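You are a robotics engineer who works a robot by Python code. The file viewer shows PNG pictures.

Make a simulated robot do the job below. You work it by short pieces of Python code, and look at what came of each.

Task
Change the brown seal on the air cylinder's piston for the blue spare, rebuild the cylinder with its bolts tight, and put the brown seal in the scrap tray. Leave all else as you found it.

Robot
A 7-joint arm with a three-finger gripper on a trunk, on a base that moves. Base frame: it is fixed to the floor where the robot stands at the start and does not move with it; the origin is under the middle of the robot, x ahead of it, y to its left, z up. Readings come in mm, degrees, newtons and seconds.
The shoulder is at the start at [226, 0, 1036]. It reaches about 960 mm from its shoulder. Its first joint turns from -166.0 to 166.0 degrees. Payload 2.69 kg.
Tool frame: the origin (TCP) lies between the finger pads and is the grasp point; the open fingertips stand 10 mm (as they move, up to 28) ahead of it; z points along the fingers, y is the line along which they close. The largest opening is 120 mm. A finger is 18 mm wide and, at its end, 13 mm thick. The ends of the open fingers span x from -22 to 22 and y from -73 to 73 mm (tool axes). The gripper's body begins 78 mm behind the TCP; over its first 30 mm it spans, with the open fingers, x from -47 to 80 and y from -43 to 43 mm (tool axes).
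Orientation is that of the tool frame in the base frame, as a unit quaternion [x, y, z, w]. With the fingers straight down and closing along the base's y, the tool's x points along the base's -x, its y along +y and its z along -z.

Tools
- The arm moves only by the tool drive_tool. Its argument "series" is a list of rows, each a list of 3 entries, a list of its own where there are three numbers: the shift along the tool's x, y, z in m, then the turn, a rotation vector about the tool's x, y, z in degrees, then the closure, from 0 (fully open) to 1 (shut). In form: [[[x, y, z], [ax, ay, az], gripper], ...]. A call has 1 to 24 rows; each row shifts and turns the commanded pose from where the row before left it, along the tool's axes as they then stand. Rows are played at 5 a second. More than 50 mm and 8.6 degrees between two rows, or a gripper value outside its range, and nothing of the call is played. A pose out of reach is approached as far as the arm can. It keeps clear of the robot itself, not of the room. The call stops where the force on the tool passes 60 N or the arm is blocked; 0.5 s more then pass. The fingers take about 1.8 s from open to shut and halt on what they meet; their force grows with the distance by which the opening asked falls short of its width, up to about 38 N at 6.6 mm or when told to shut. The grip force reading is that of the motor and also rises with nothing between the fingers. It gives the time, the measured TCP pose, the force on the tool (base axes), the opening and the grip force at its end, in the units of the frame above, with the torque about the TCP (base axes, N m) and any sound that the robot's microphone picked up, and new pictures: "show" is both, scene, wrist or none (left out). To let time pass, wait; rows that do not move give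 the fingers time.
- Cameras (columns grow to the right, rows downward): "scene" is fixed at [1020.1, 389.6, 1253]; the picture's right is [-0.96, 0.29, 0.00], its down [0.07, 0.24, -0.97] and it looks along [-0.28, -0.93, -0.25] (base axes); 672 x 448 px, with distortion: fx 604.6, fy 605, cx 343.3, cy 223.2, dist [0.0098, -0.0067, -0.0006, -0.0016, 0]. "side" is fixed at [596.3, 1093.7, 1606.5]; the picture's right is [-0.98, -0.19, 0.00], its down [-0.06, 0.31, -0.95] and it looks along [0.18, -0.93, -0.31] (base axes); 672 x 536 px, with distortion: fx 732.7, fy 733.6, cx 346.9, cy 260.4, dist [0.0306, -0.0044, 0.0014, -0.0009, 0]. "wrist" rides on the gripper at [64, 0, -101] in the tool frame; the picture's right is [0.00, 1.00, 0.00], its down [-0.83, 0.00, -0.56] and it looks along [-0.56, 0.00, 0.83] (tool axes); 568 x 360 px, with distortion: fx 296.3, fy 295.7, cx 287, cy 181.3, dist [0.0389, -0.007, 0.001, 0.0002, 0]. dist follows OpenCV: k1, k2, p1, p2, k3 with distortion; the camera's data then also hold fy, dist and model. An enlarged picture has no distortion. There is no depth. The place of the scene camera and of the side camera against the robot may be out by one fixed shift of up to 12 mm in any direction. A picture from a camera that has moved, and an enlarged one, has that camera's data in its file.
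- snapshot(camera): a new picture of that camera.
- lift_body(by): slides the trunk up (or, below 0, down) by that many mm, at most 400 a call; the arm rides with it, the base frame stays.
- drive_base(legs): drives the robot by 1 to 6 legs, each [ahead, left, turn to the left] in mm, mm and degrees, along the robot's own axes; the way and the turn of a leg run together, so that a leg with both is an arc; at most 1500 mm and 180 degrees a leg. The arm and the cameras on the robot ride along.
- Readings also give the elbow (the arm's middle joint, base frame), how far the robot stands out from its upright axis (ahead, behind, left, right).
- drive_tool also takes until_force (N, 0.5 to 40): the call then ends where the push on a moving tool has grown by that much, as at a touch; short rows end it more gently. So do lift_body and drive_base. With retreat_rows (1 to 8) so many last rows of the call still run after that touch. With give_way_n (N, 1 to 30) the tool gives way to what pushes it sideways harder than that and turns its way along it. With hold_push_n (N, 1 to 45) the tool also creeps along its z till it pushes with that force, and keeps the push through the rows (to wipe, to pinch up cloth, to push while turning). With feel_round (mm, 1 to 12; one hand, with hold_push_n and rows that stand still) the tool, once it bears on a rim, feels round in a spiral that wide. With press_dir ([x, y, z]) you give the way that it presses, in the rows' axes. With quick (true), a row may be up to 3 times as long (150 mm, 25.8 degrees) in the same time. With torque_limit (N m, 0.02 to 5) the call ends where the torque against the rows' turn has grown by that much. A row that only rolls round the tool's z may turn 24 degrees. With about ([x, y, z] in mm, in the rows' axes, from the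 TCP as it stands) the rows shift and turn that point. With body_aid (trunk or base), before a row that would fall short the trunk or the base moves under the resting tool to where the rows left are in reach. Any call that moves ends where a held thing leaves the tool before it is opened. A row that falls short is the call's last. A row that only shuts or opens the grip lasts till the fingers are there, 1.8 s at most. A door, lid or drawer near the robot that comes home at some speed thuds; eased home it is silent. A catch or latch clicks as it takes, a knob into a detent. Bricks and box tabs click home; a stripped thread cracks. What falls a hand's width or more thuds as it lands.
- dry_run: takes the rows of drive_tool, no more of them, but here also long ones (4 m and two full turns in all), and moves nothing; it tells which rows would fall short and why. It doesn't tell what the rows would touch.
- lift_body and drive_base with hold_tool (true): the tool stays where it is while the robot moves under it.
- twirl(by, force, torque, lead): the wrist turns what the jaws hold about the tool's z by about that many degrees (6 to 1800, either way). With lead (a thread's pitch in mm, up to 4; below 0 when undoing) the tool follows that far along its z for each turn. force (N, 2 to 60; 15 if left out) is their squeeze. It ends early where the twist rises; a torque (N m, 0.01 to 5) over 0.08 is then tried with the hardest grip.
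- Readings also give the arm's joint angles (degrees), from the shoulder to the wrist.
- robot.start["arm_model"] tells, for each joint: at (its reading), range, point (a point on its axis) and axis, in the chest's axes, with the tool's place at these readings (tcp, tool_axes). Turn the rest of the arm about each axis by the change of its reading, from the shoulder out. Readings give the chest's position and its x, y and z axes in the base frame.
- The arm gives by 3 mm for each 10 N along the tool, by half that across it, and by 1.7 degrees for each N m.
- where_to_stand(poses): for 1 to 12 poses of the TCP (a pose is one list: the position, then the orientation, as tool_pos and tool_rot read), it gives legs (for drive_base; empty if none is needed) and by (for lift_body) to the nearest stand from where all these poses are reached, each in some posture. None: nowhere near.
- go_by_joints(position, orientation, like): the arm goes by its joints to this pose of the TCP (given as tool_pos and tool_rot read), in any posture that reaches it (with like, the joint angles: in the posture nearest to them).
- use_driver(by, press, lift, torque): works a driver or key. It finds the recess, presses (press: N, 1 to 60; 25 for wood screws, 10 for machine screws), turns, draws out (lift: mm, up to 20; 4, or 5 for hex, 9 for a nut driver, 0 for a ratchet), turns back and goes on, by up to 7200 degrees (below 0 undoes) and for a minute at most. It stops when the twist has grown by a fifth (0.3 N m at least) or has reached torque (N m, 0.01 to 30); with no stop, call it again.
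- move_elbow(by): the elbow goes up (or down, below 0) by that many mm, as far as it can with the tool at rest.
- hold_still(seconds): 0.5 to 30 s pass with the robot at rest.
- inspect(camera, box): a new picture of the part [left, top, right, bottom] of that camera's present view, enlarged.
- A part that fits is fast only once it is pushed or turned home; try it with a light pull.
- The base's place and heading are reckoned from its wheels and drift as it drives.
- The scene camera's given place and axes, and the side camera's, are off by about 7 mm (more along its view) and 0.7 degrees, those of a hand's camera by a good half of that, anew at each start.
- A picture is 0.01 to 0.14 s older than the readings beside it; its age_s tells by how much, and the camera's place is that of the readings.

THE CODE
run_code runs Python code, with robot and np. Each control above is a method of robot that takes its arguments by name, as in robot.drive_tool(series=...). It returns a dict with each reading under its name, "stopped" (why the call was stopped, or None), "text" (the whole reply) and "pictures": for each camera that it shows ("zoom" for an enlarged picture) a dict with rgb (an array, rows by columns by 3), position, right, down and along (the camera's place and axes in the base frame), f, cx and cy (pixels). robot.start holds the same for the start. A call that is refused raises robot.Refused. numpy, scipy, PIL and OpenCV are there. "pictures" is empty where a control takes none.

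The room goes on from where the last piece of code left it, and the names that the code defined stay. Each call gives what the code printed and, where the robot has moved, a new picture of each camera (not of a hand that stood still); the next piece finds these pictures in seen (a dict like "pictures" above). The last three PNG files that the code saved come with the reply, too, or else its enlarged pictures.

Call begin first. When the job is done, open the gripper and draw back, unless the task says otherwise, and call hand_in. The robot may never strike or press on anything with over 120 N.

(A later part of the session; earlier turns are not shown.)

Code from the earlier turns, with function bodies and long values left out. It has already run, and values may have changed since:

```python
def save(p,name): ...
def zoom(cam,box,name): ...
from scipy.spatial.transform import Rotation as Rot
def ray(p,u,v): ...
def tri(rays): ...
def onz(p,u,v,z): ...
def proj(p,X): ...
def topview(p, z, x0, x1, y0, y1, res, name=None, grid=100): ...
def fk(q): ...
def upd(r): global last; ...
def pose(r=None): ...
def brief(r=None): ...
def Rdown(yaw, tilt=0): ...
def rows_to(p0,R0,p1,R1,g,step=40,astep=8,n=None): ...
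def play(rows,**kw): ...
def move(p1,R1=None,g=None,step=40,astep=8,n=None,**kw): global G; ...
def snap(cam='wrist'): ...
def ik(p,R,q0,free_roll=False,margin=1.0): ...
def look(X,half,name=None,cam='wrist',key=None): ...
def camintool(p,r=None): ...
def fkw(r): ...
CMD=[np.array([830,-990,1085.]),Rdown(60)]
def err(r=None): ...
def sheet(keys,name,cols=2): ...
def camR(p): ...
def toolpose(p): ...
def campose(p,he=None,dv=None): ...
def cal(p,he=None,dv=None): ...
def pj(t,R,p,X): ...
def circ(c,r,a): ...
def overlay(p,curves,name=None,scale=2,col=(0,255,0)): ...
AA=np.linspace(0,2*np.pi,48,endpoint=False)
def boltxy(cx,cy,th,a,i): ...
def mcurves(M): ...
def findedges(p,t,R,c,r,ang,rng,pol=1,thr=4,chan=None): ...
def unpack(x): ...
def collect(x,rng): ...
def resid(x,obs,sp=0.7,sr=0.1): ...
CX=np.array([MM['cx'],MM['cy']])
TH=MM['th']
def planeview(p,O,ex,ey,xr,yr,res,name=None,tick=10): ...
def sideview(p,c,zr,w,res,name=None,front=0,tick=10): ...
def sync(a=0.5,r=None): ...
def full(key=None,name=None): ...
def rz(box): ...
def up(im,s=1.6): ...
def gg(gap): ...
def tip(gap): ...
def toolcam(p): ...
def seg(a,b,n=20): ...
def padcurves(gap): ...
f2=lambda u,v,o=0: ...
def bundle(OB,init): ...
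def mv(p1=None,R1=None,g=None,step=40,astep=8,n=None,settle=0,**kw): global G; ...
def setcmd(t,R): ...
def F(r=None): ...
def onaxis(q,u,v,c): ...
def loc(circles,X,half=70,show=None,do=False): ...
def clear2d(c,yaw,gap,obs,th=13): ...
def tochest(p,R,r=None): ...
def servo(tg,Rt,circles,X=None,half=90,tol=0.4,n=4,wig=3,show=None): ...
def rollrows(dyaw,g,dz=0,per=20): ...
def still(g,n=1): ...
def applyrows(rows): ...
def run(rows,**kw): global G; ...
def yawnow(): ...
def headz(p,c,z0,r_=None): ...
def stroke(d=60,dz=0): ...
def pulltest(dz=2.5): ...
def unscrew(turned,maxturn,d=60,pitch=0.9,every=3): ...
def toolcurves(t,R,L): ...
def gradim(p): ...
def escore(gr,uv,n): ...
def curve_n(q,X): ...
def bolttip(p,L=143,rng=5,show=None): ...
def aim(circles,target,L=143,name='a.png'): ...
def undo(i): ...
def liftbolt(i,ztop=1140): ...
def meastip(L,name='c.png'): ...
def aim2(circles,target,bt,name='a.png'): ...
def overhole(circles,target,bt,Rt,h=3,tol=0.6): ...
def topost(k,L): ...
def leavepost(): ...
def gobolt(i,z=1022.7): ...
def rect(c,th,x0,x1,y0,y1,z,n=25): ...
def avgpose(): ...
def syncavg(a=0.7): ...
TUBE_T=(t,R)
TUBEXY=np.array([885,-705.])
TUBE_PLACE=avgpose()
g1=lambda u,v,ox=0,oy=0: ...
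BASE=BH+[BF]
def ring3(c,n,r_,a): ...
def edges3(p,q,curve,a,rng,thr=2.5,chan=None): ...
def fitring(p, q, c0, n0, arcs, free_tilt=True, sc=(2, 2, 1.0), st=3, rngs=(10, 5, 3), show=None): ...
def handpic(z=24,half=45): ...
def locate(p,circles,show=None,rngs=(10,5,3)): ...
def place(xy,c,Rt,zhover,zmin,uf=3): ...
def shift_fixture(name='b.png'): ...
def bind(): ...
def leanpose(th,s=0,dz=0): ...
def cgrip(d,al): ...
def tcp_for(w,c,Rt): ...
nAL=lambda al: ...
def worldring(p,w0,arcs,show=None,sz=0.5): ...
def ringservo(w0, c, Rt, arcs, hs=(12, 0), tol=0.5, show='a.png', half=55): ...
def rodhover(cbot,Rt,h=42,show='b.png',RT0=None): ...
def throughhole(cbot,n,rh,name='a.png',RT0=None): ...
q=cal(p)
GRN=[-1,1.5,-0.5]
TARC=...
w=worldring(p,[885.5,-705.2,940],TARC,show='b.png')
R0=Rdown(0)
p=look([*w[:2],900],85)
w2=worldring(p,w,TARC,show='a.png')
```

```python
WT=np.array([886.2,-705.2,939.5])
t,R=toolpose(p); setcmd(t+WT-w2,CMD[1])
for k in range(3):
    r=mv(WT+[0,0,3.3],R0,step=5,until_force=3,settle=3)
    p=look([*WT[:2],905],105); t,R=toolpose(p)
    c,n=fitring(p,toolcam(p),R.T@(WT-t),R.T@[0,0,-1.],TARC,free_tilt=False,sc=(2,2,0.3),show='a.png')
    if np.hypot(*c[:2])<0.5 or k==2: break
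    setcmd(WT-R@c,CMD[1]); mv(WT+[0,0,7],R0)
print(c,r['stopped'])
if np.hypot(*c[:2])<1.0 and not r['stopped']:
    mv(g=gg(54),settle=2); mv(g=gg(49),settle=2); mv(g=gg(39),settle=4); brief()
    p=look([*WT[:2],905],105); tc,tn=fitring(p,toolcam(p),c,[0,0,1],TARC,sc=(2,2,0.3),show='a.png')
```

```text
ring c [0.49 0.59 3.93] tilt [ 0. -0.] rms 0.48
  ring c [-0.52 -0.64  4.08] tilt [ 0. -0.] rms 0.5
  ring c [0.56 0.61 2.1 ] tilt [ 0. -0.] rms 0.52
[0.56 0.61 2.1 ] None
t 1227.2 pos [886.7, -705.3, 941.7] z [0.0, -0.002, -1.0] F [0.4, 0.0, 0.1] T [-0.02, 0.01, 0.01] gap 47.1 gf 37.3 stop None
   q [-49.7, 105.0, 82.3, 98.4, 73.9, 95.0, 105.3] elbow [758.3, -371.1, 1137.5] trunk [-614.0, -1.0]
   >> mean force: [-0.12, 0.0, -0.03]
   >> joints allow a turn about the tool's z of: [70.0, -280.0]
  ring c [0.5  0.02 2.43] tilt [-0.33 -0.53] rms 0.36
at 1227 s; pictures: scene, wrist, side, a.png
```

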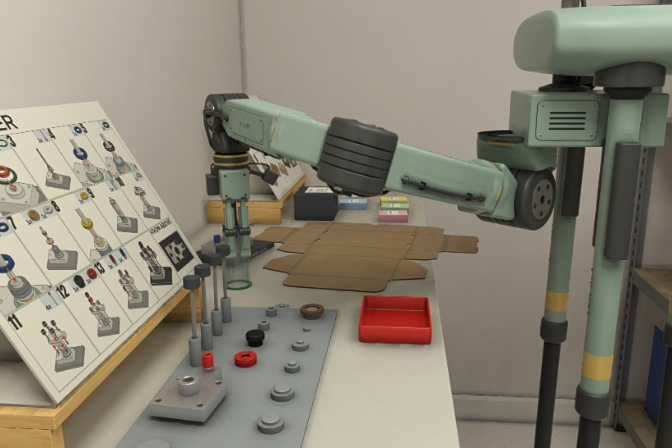

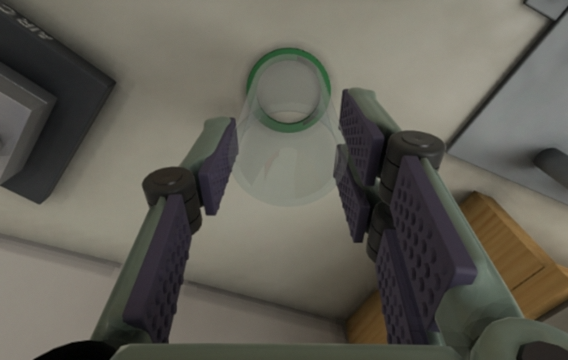

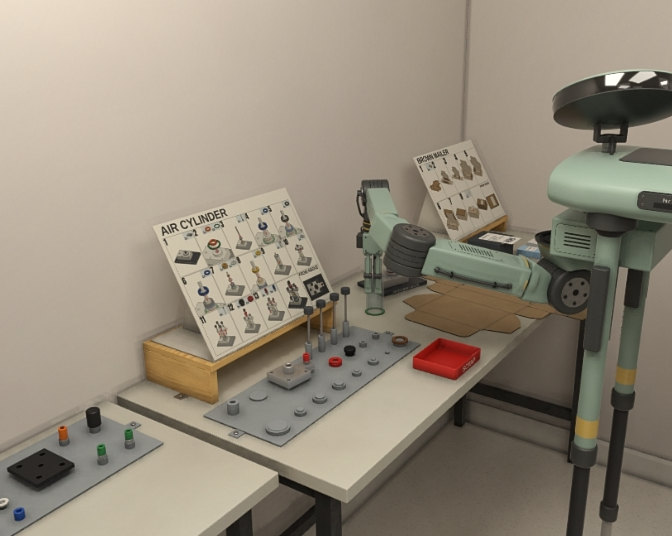

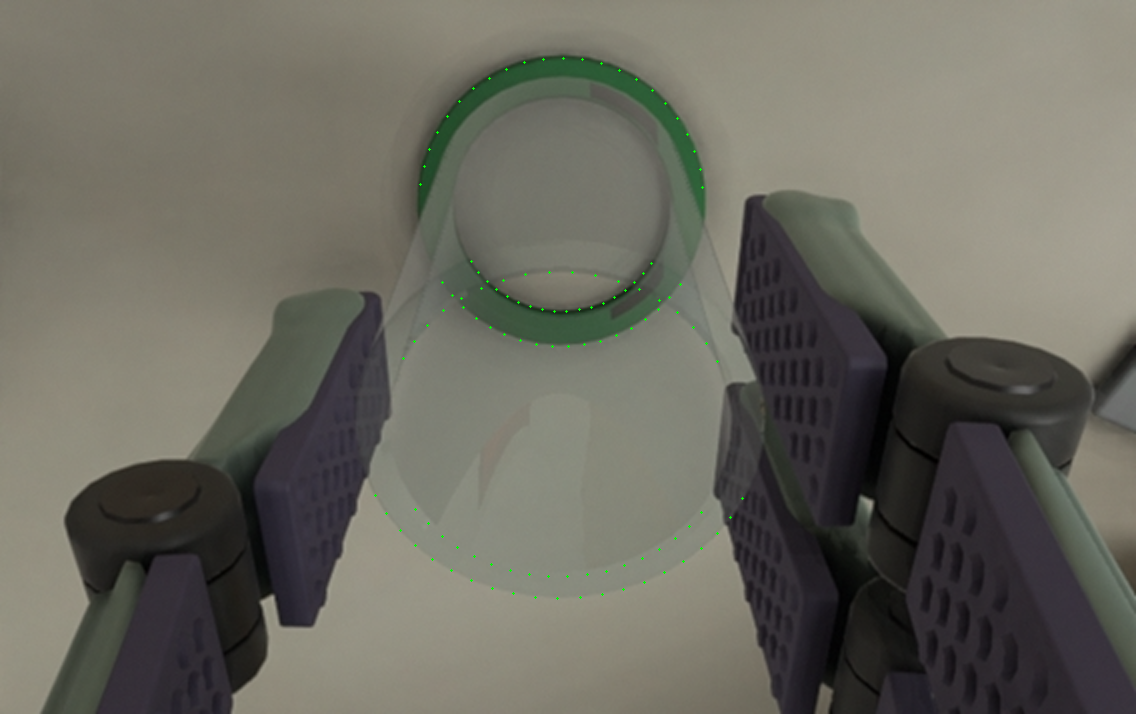

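```python
r=mv(CMD[0]+[0,0,15],step=3,until_force=5,settle=3); brief()
zoom('scene',[215,235,260,295],'b.png')
p=look(CMD[0]+[0,0,-40],105); tc,tn=fitring(p,toolcam(p),tc,tn,TARC,sc=(2,2,0.3),show='a.png'); print(tc+88*tn)
```

```text
t 1229.0 pos [885.2, -704.0, 956.9] z [0.0, -0.002, -1.0] F [-0.1, 0.2, -1.0] T [-0.03, 0.01, 0.0] gap 47.1 gf 36.3 stop None
   q [-49.7, 106.1, 81.1, 97.6, 72.7, 96.2, 105.6] elbow [756.7, -371.2, 1142.8] trunk [-614.0, -1.0]
   >> mean force: [0.03, -0.37, -0.43]
   >> joints allow a turn about the tool's z of: [70.0, -280.0]
  ring c [ 0.94 -0.39  2.65] tilt [-1.38 -1.93] rms 0.48
[-2.84  2.24 90.53]
at 1229 s; pictures: scene, wrist, side, b.png, a.png
```

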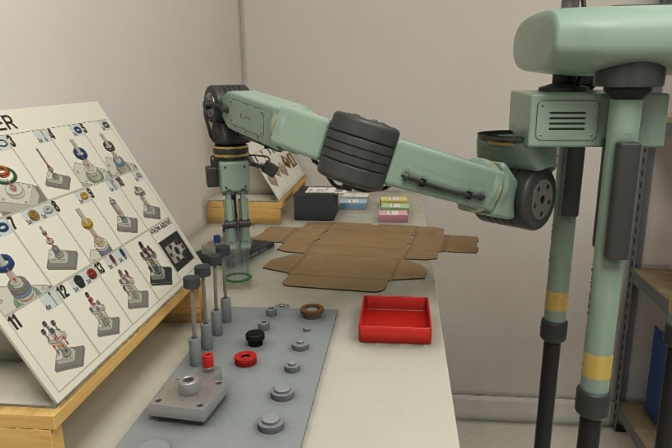

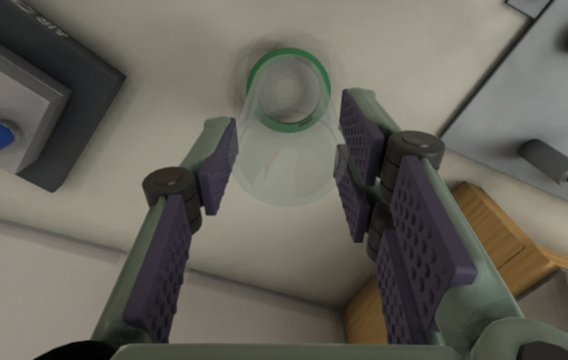

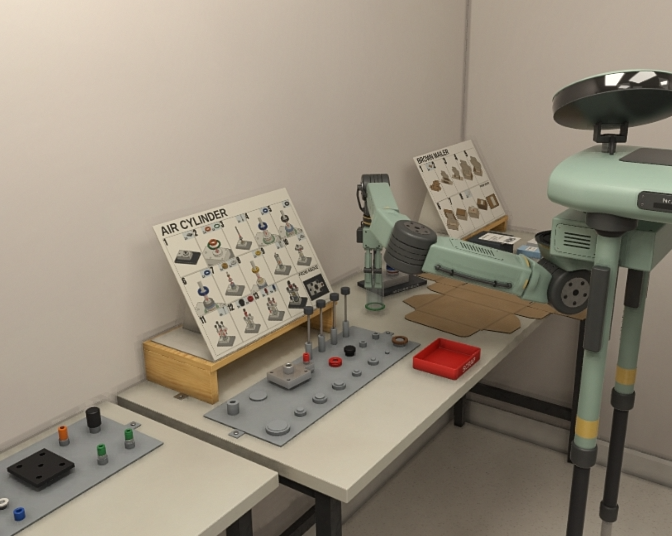

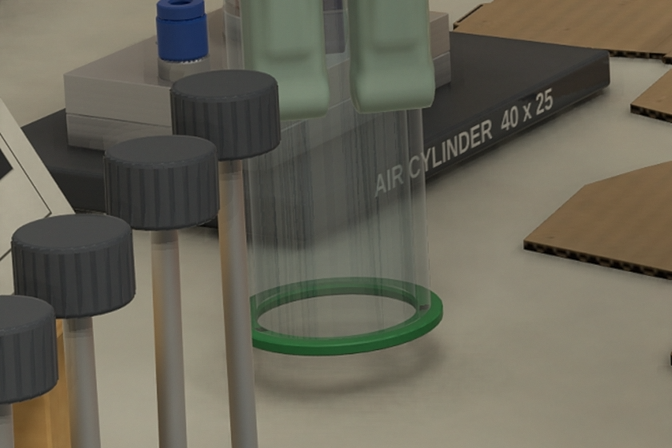

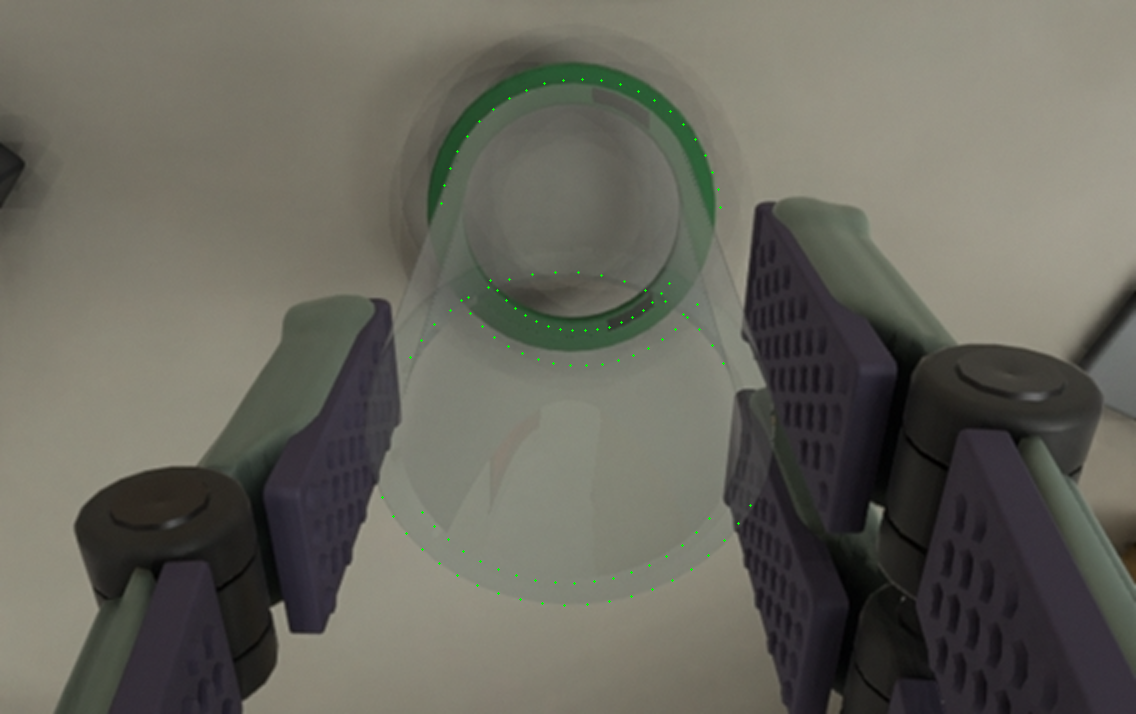

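```python
mv([880,-720,1060],R0,step=15); mv([850,-790,1142],Rdown(TH),step=15,astep=5,settle=3); brief()
GARC=[(26.7,-0.3,-85,85,GRN),(26.7,-2.8,125,235,GRN),(20.2,-0.3,125,235,GRN)]
p=handpic(90,48); gb,gn=fitring(p,toolcam(p),[-0.2,0.4,90.4],[0,0,1],GARC,free_tilt=False,sc=(2,2,0.3),show='a.png',rngs=(8,5,3))
p=handpic(3,60); tc,tn=fitring(p,toolcam(p),[0.5,0,2.4],[0,0,1],[(23.7,0,110,250,None),(20.2,0,-60,60,None)],free_tilt=False,sc=(2,2,0.3),show='b.png',rngs=(8,5,3))
```

```text
t 1233.2 pos [850.8, -790.1, 1141.2] z [-0.004, -0.0, -1.0] F [0.5, 0.3, -0.9] T [-0.01, 0.01, 0.03] gap 47.1 gf 36.4 stop None
   q [-30.6, 117.0, 69.8, 73.7, 67.2, 114.9, 144.3] elbow [749.9, -483.4, 1211.6] trunk [-614.0, -1.0]
   >> mean force: [0.28, -0.25, -0.59]
   >> joints allow a turn about the tool's z of: [20.0, -320.0]
  ring c [-0.36  0.71 90.38] tilt [-0.  0.] rms 0.24
  ring c [0.45 0.15 2.3 ] tilt [-0. -0.] rms 0.3
at 1233 s; pictures: scene, wrist, side, a.png, b.png
```

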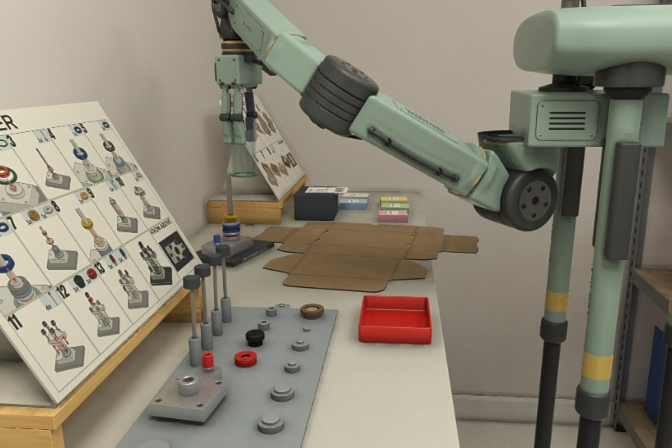

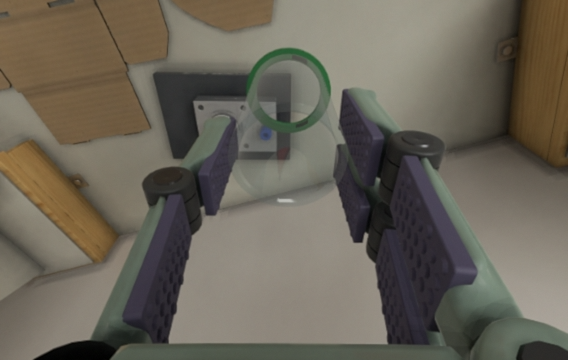

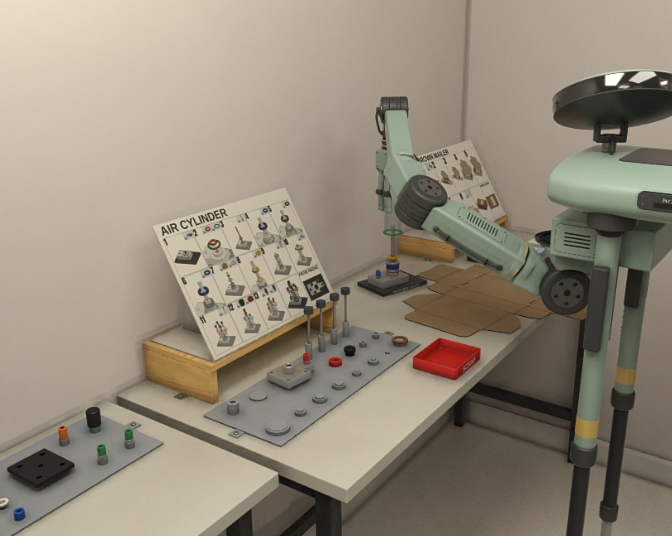

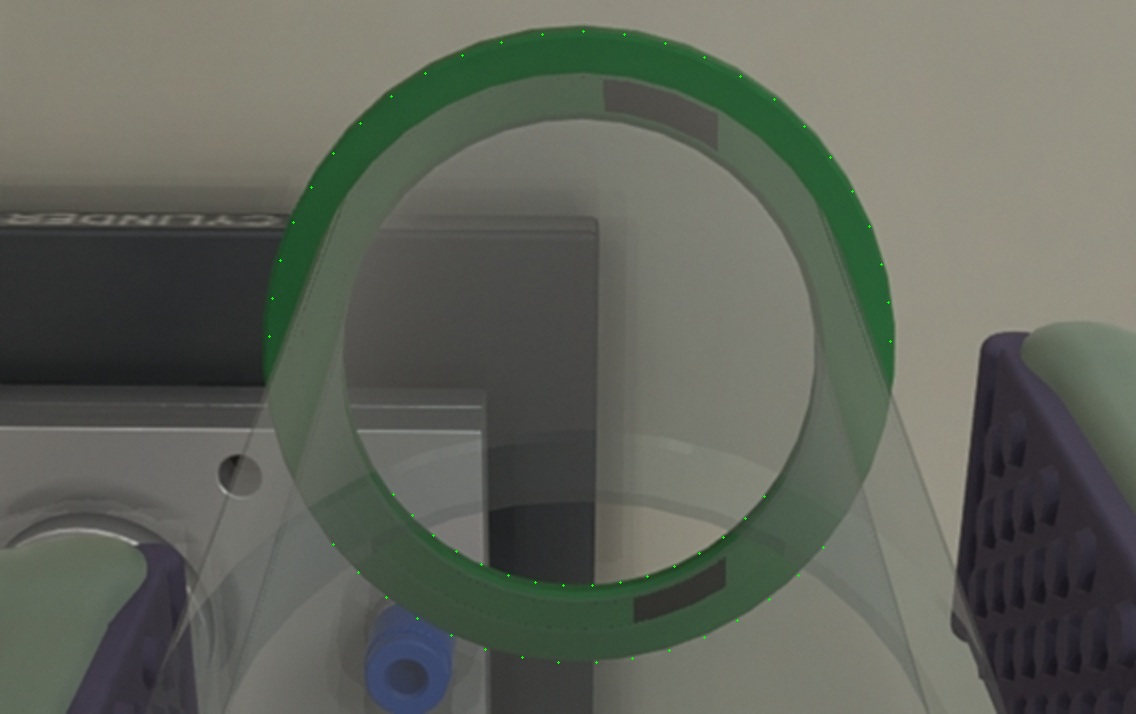

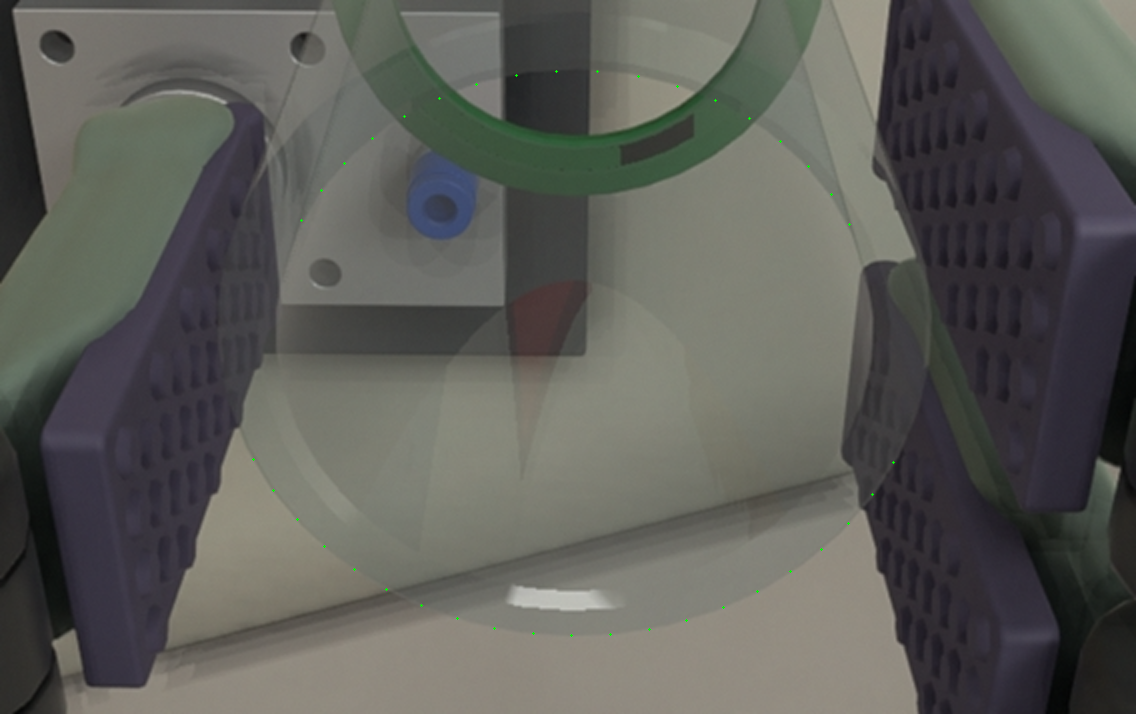

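```python
gb=np.array([-0.2,0.7,90.4]); tc=np.array([0.3,0.15,2.3]); n=(gb-tc)/np.linalg.norm(gb-tc)
Rtu=Rdown(TH)@Rot.from_rotvec(np.cross(n,[0,0,1])).as_matrix(); print(Rtu@n)
tg=tcp_for([*CX[:2],887.2],gb,Rtu); print(tg)
r=mv([tg[0],tg[1],1139],Rtu,step=12,settle=2,until_force=4); brief()
if not r['stopped']:
    p,t,R=loc(BASE,[*CX[:2],900],80); print('gasket',t+R@gb)
    r=mv([tg[0],tg[1],1045],Rtu,step=5,settle=3,until_force=3)
    p,t,R=loc(BASE,[*CX[:2],900],70,show='a.png'); print('gasket',t+R@gb,R@n)
zoom('scene',[212,200,256,244],'b.png')
```

```text
[ 0.  0. -1.]
[ 868.23 -914.99  977.6 ]
t 1238.9 pos [867.6, -915.9, 1138.6] z [-0.006, 0.002, -1.0] F [0.0, 0.2, -2.1] T [0.01, 0.01, 0.0] gap 47.1 gf 36.4 stop None
   q [-3.1, 118.4, 83.3, 40.7, 74.8, 115.5, 154.5] elbow [713.1, -631.9, 1209.5] trunk [-614.0, -1.0]
   >> mean force: [-0.01, 0.04, -0.53]
   >> joints allow a turn about the tool's z of: [10.0, -330.0]
  true [ 868.47 -915.63 1138.28] true-cmd [ 0.24 -0.63 -0.72] [ 0.14 -0.09  0.06] rms 0.32
gasket [ 868.47 -915.1  1047.87]
  true [ 868.19 -915.38 1044.72] true-cmd [-0.04 -0.39 -0.28] [ 0.04 -0.17  0.07] rms 0.37
gasket [ 868.31 -915.01  954.31] [ 0.  0. -1.]
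at 1244 s; pictures: scene, wrist, side, a.png, b.png
```

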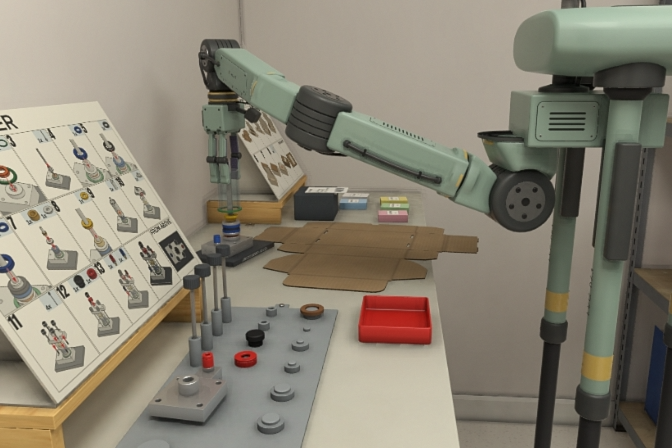

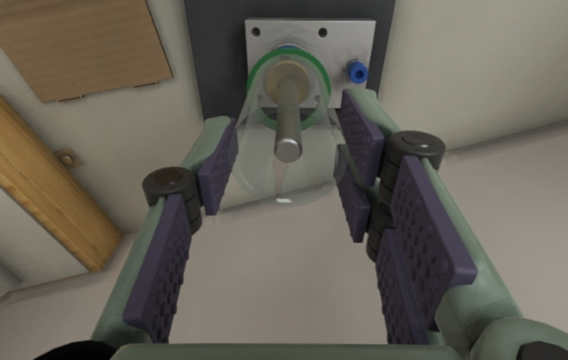

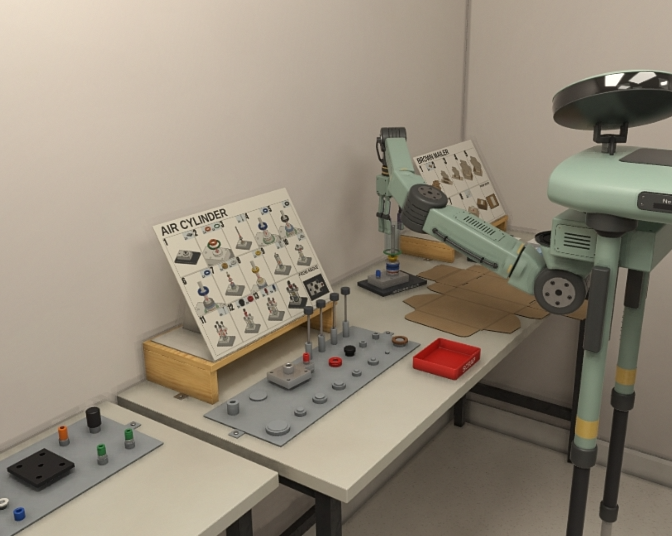

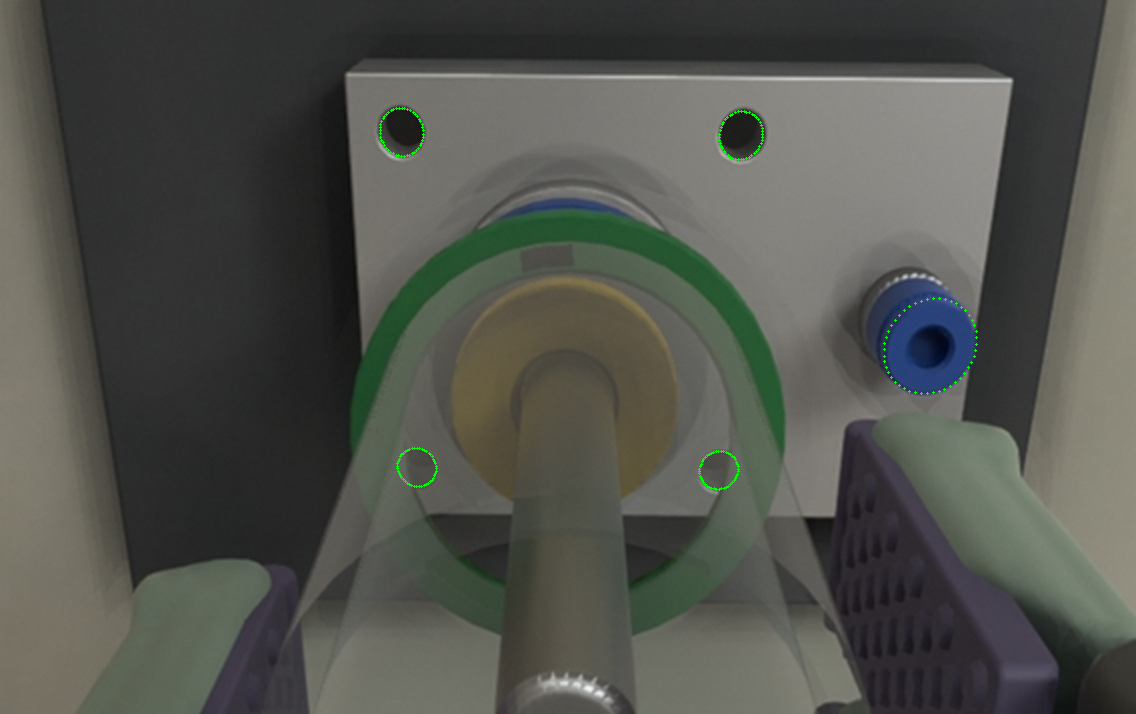

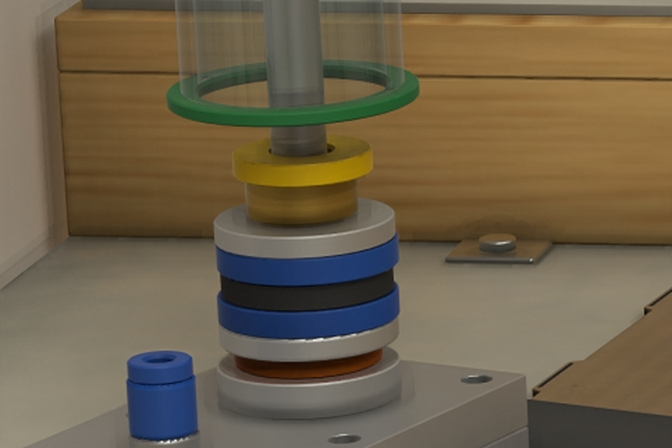

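```python
setcmd(t,CMD[1])
r=mv([tg[0],tg[1],1021],Rtu,step=3,settle=3,until_force=3)
p,t,R=loc(BASE,[*CX[:2],900],70,show='a.png'); print('gasket',t+R@gb,R@n)
zoom('scene',[214,212,250,242],'b.png'); zoom('side',[378,252,408,282],'c.png')
```

```text
true [ 868.75 -914.99 1020.45] true-cmd [ 0.52 -0.   -0.55] [ 0.04 -0.08  0.07] rms 0.49
gasket [ 868.74 -914.62  930.04] [ 0.  0. -1.]
at 1246 s; pictures: scene, wrist, side, a.png, b.png, c.png
```

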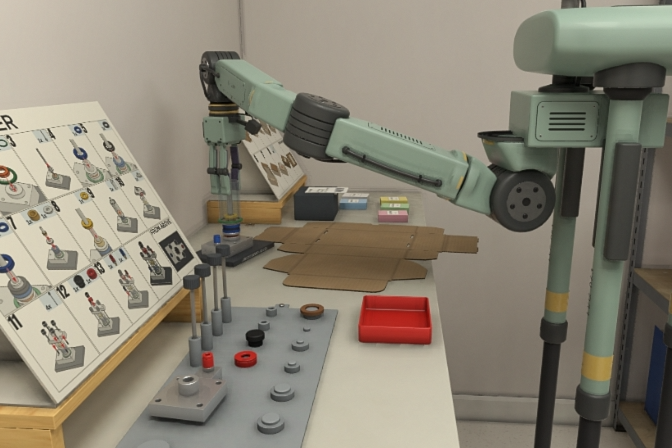

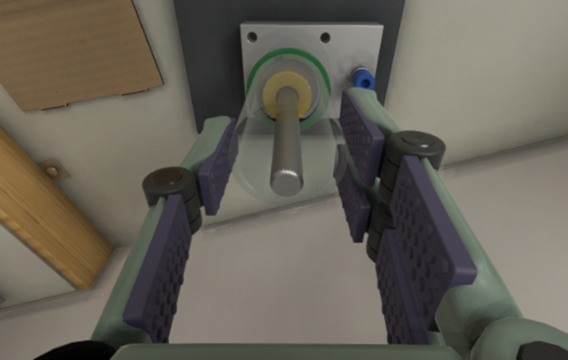

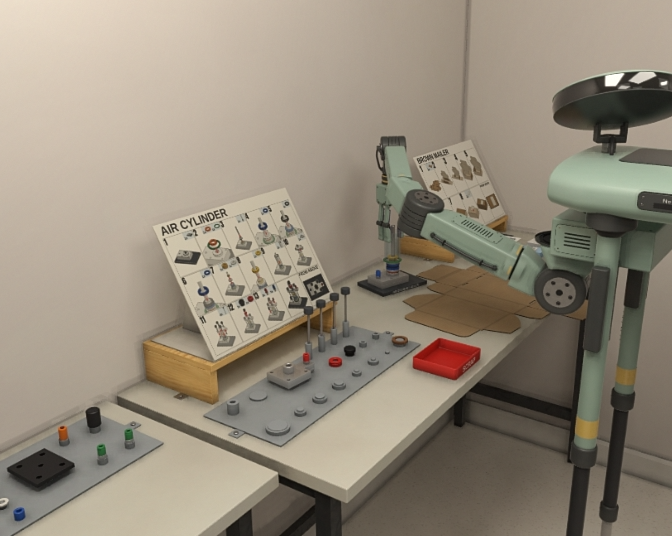

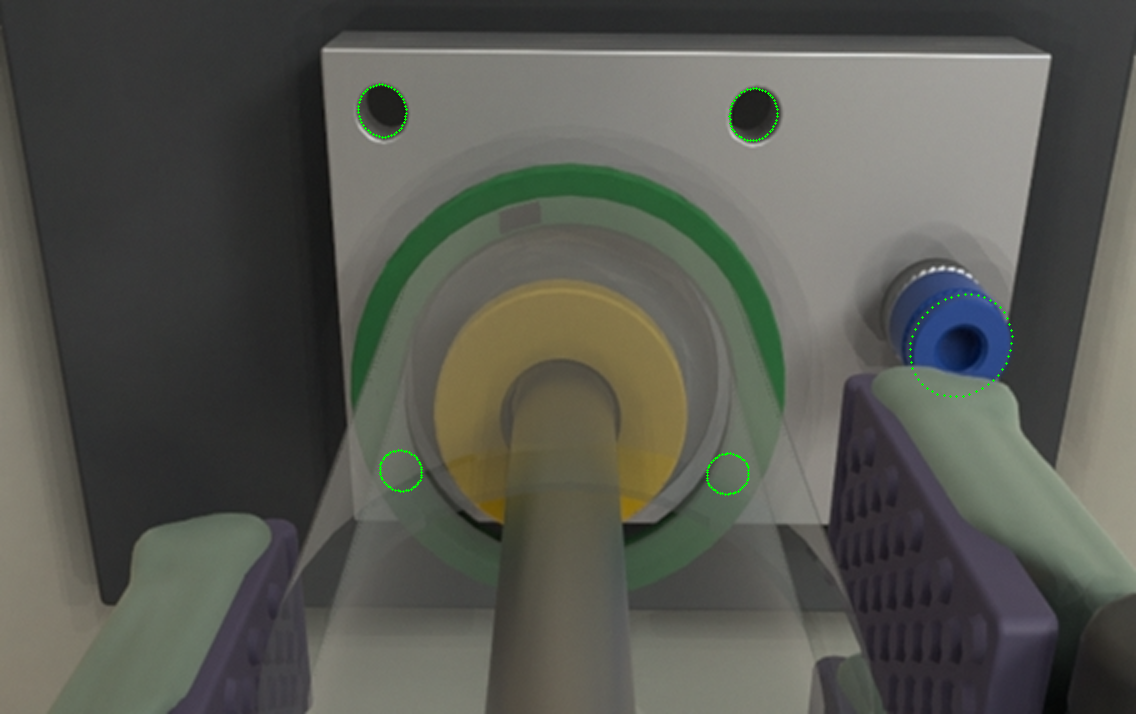

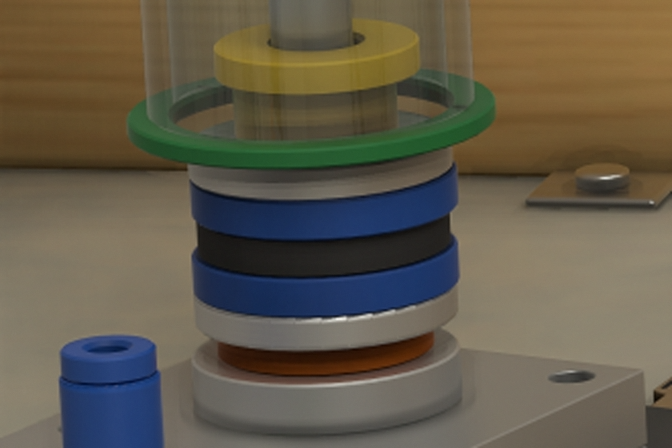

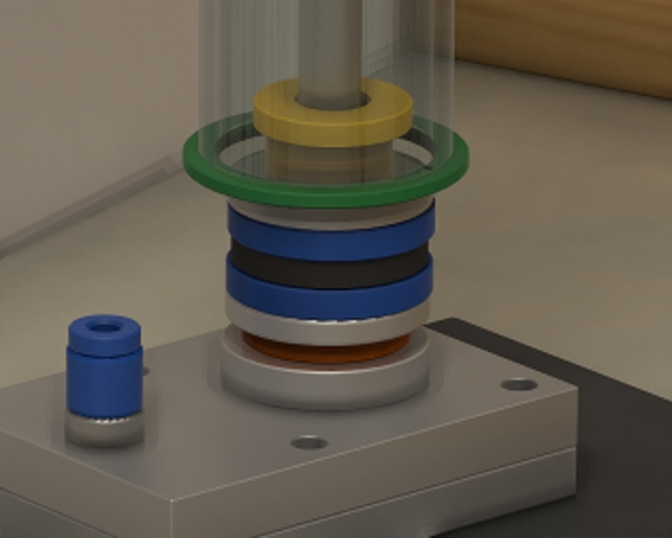

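```python
r=mv(CMD[0]+[-1.0,0.2,0.8],Rtu,settle=3)
p,t,R=loc(BASE,[*CX[:2],900],70); print('gasket',t+R@gb)
r=mv(CMD[0]+[0,0,-16],Rtu,step=1.2,settle=1,until_force=3); brief()
p,t,R=loc(BASE,[*CX[:2],900],70,show='a.png'); print('gasket',t+R@gb)
zoom('scene',[214,212,250,242],'b.png'); zoom('side',[378,252,408,282],'c.png')
```

```text
true [ 867.58 -914.6  1021.7 ] true-cmd [ 0.35  0.2  -0.1 ] [-0.01 -0.14  0.07] rms 0.55
gasket [ 867.66 -914.29  931.29]
t 1250.2 pos [865.7, -915.2, 1005.9] z [-0.006, 0.0, -1.0] F [0.3, 0.6, -0.8] T [0.01, 0.02, 0.01] gap 47.1 gf 36.1 stop None
   q [-14.1, 108.1, 83.6, 65.0, 75.6, 103.2, 143.7] elbow [760.0, -580.2, 1151.0] trunk [-614.0, -1.0]
   >> joints allow a turn about the tool's z of: [30.0, -320.0]
  true [ 866.94 -915.12 1006.11] true-cmd [-0.29 -0.33  0.31] [ 0.06 -0.08  0.05] rms 0.48
gasket [ 866.93 -914.72  915.71]
at 1250 s; pictures: scene, wrist, side, a.png, b.png, c.png
```

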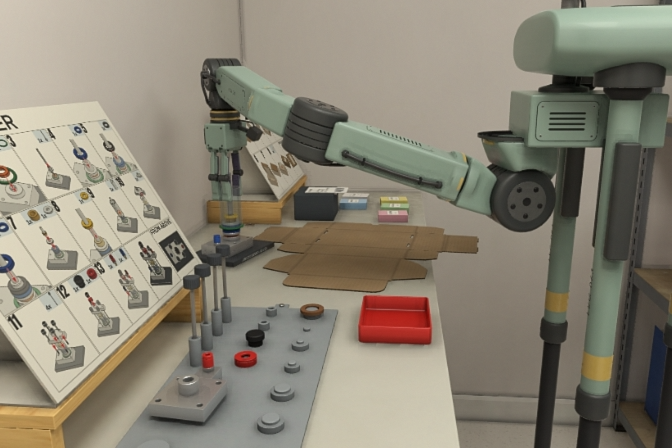

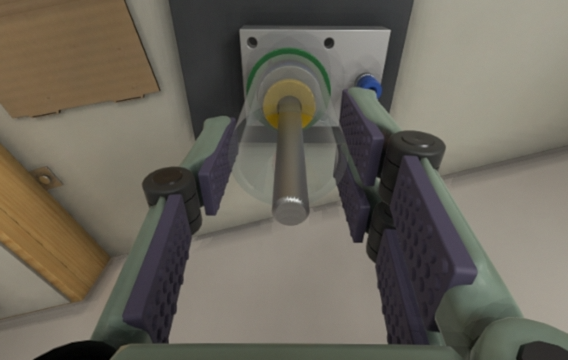

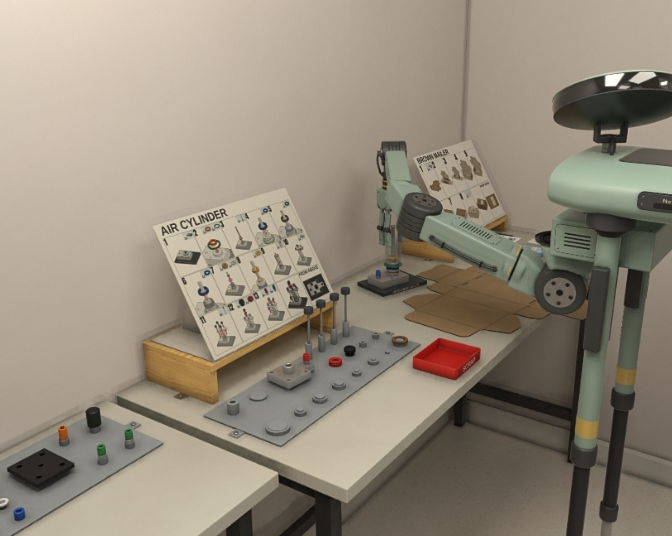

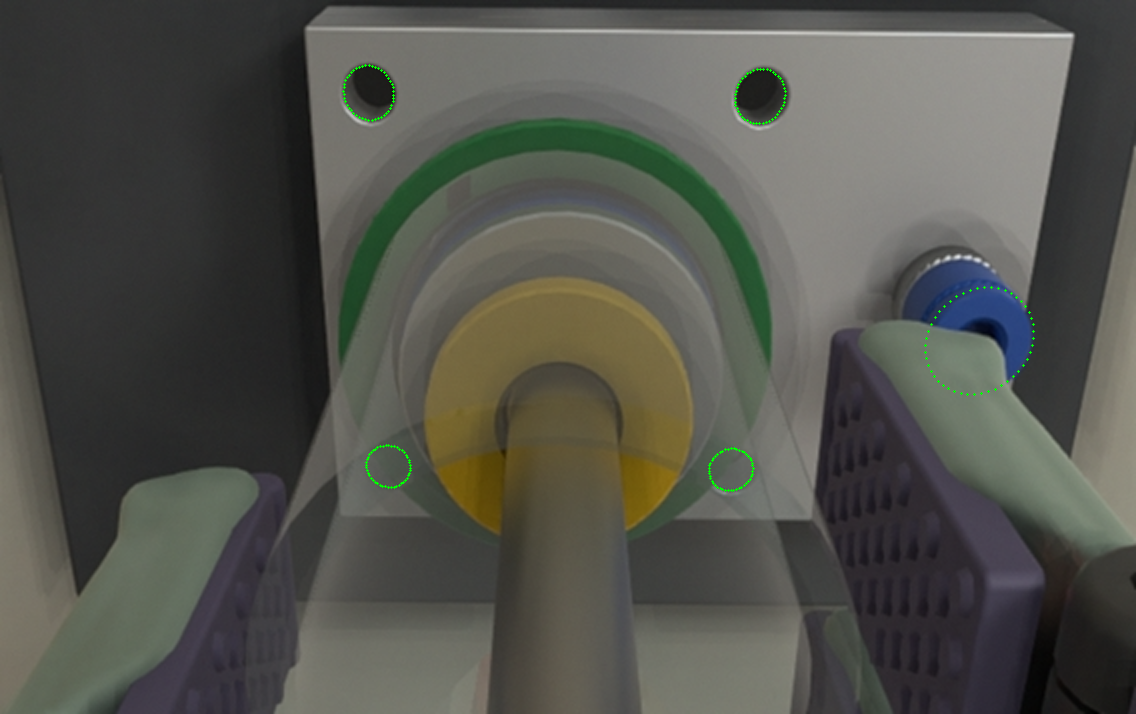

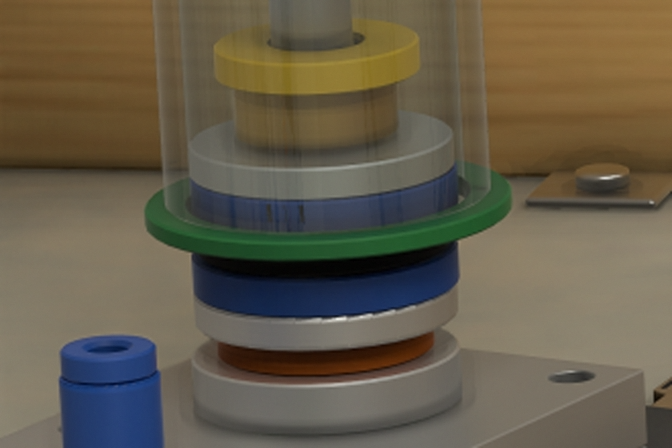

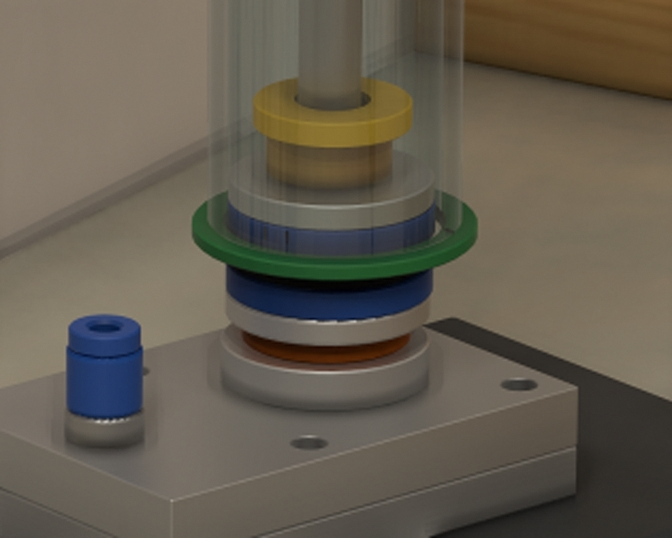

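```python
r=mv(CMD[0]+[0.7,0,-4],Rtu,step=1.4,until_force=4)
if not r['stopped']: r=mv([CMD[0][0],CMD[0][1],974.5],Rtu,step=1.4,until_force=4)
brief()
p,t,R=loc(BASE[1:3],[*CX[:2],900],70,show='a.png'); print('gasket',t+R@gb)
zoom('scene',[214,216,250,246],'b.png'); zoom('side',[378,255,408,285],'c.png')
```

```text
STOP: stopped in row 20: the force on the tool changed by as much as was asked; the commanded pose now lies on the row's line, as far along as the tool got
t 1255.9 pos [867.3, -916.2, 977.9] z [-0.005, -0.002, -1.0] F [0.7, -0.1, -0.1] T [-0.01, -0.06, 0.03] gap 47.1 gf 36.7 stop stopped in row 20: the force on the tool changed by as much as was asked; the commanded pose now lies on the row's line, as far along as the tool got
   q [-15.2, 106.8, 85.8, 67.7, 75.6, 100.0, 142.9] elbow [764.5, -576.9, 1142.4] trunk [-613.0, 0.0]
   >> joints allow a turn about the tool's z of: [30.0, -320.0]
   >> stopped in row 20: the force on the tool changed by as much as was asked; the commanded pose now lies on the row's line, as far along as the tool got
  true [ 867.85 -915.13  977.37] true-cmd [-0.08 -0.34 -0.53] [-0.02 -0.17  0.02] rms 0.55
gasket [ 867.98 -914.85  886.97]
at 1256 s; pictures: scene, wrist, side, a.png, b.png, c.png
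```

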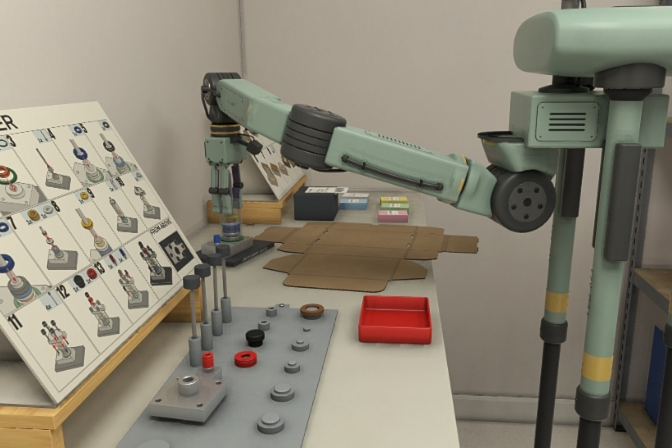

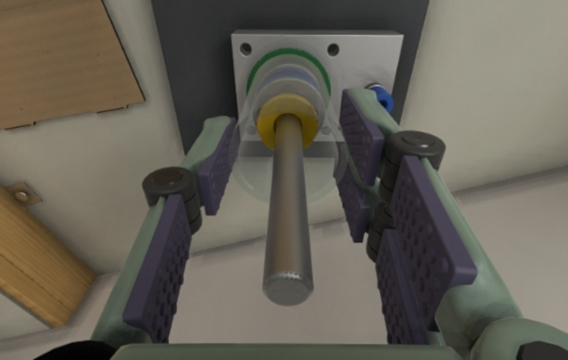

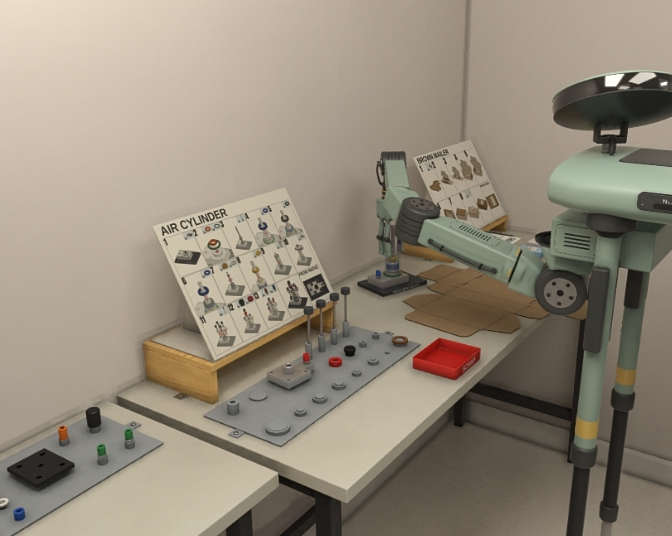

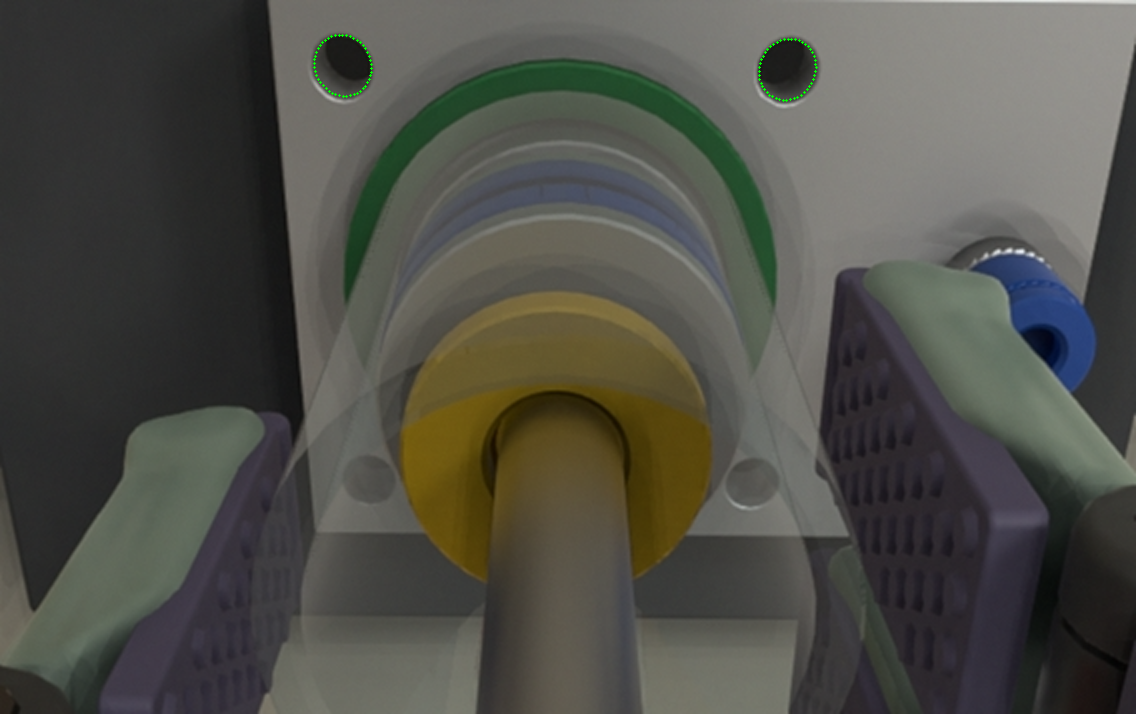

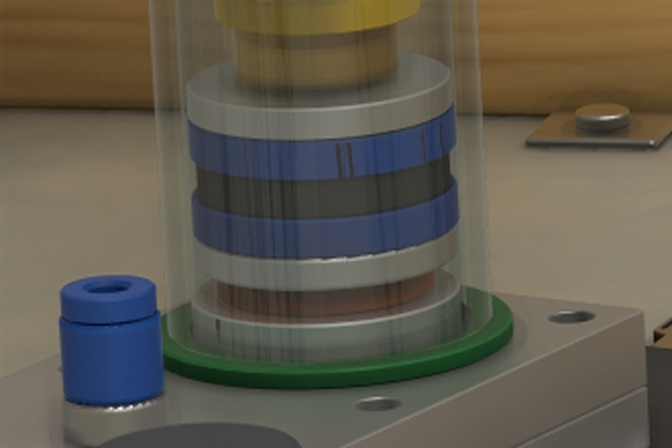

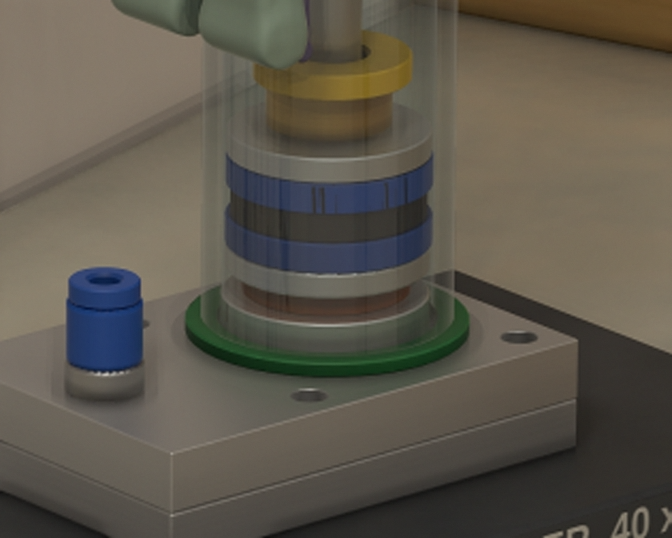

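```python
z0=CMD[0][2]
for k in range(5):
    r=mv(CMD[0]+[0,0,-1.3],settle=2); print(round(CMD[0][2],1),r['tool_pos'],F())
    if F()[2]>10: break
mv([CMD[0][0],CMD[0][1],z0-0.3],step=2.5,settle=2); print(F())
mv(g=gg(62),settle=3)
r=mv(CMD[0]+[0,0,35],step=6,until_force=4)
mv([CMD[0][0],CMD[0][1],1090],step=25,settle=1)
mv([800,-780,1085],Rdown(-10,0))
zoom('scene',[200,190,262,252],'b.png')
mv([830,-480,1050],Rdown(40),g=gg(84)); mv([930,-330,1040],Rdown(60)); mv([1004.3,-274,990],Rdown(60),settle=3); brief()
p=look([1004.3,-274,880],70,'a.png')
```

```text
976.6 [867.3, -916.2, 977.8] [ 0.29 -0.52  2.55]
975.3 [867.3, -916.1, 977.8] [ 0.35 -0.35  6.12]
974.0 [867.3, -916.1, 977.8] [ 0.7  -0.66  8.18]
972.7 [867.3, -916.1, 977.8] [ 0.91 -0.4   9.92]
971.4 [867.3, -916.1, 977.8] [ 1.23 -0.88 11.85]
[ 1.53 -0.5   0.98]
t 1271.7 pos [1003.7, -274.0, 988.8] z [-0.003, 0.005, -1.0] F [0.2, 0.0, 0.4] T [0.01, -0.01, 0.03] gap 83.7 gf 0.1 stop None
   q [-79.4, 105.3, 82.0, 67.0, 78.8, 103.2, 106.1] elbow [655.6, -221.6, 1133.6] trunk [-613.0, 0.0]
   >> mean force: [0.56, 0.76, -0.41]
   >> joints allow a turn about the tool's z of: [60.0, -200.0]
at 1272 s; pictures: scene, wrist, side, b.png, a.png
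```

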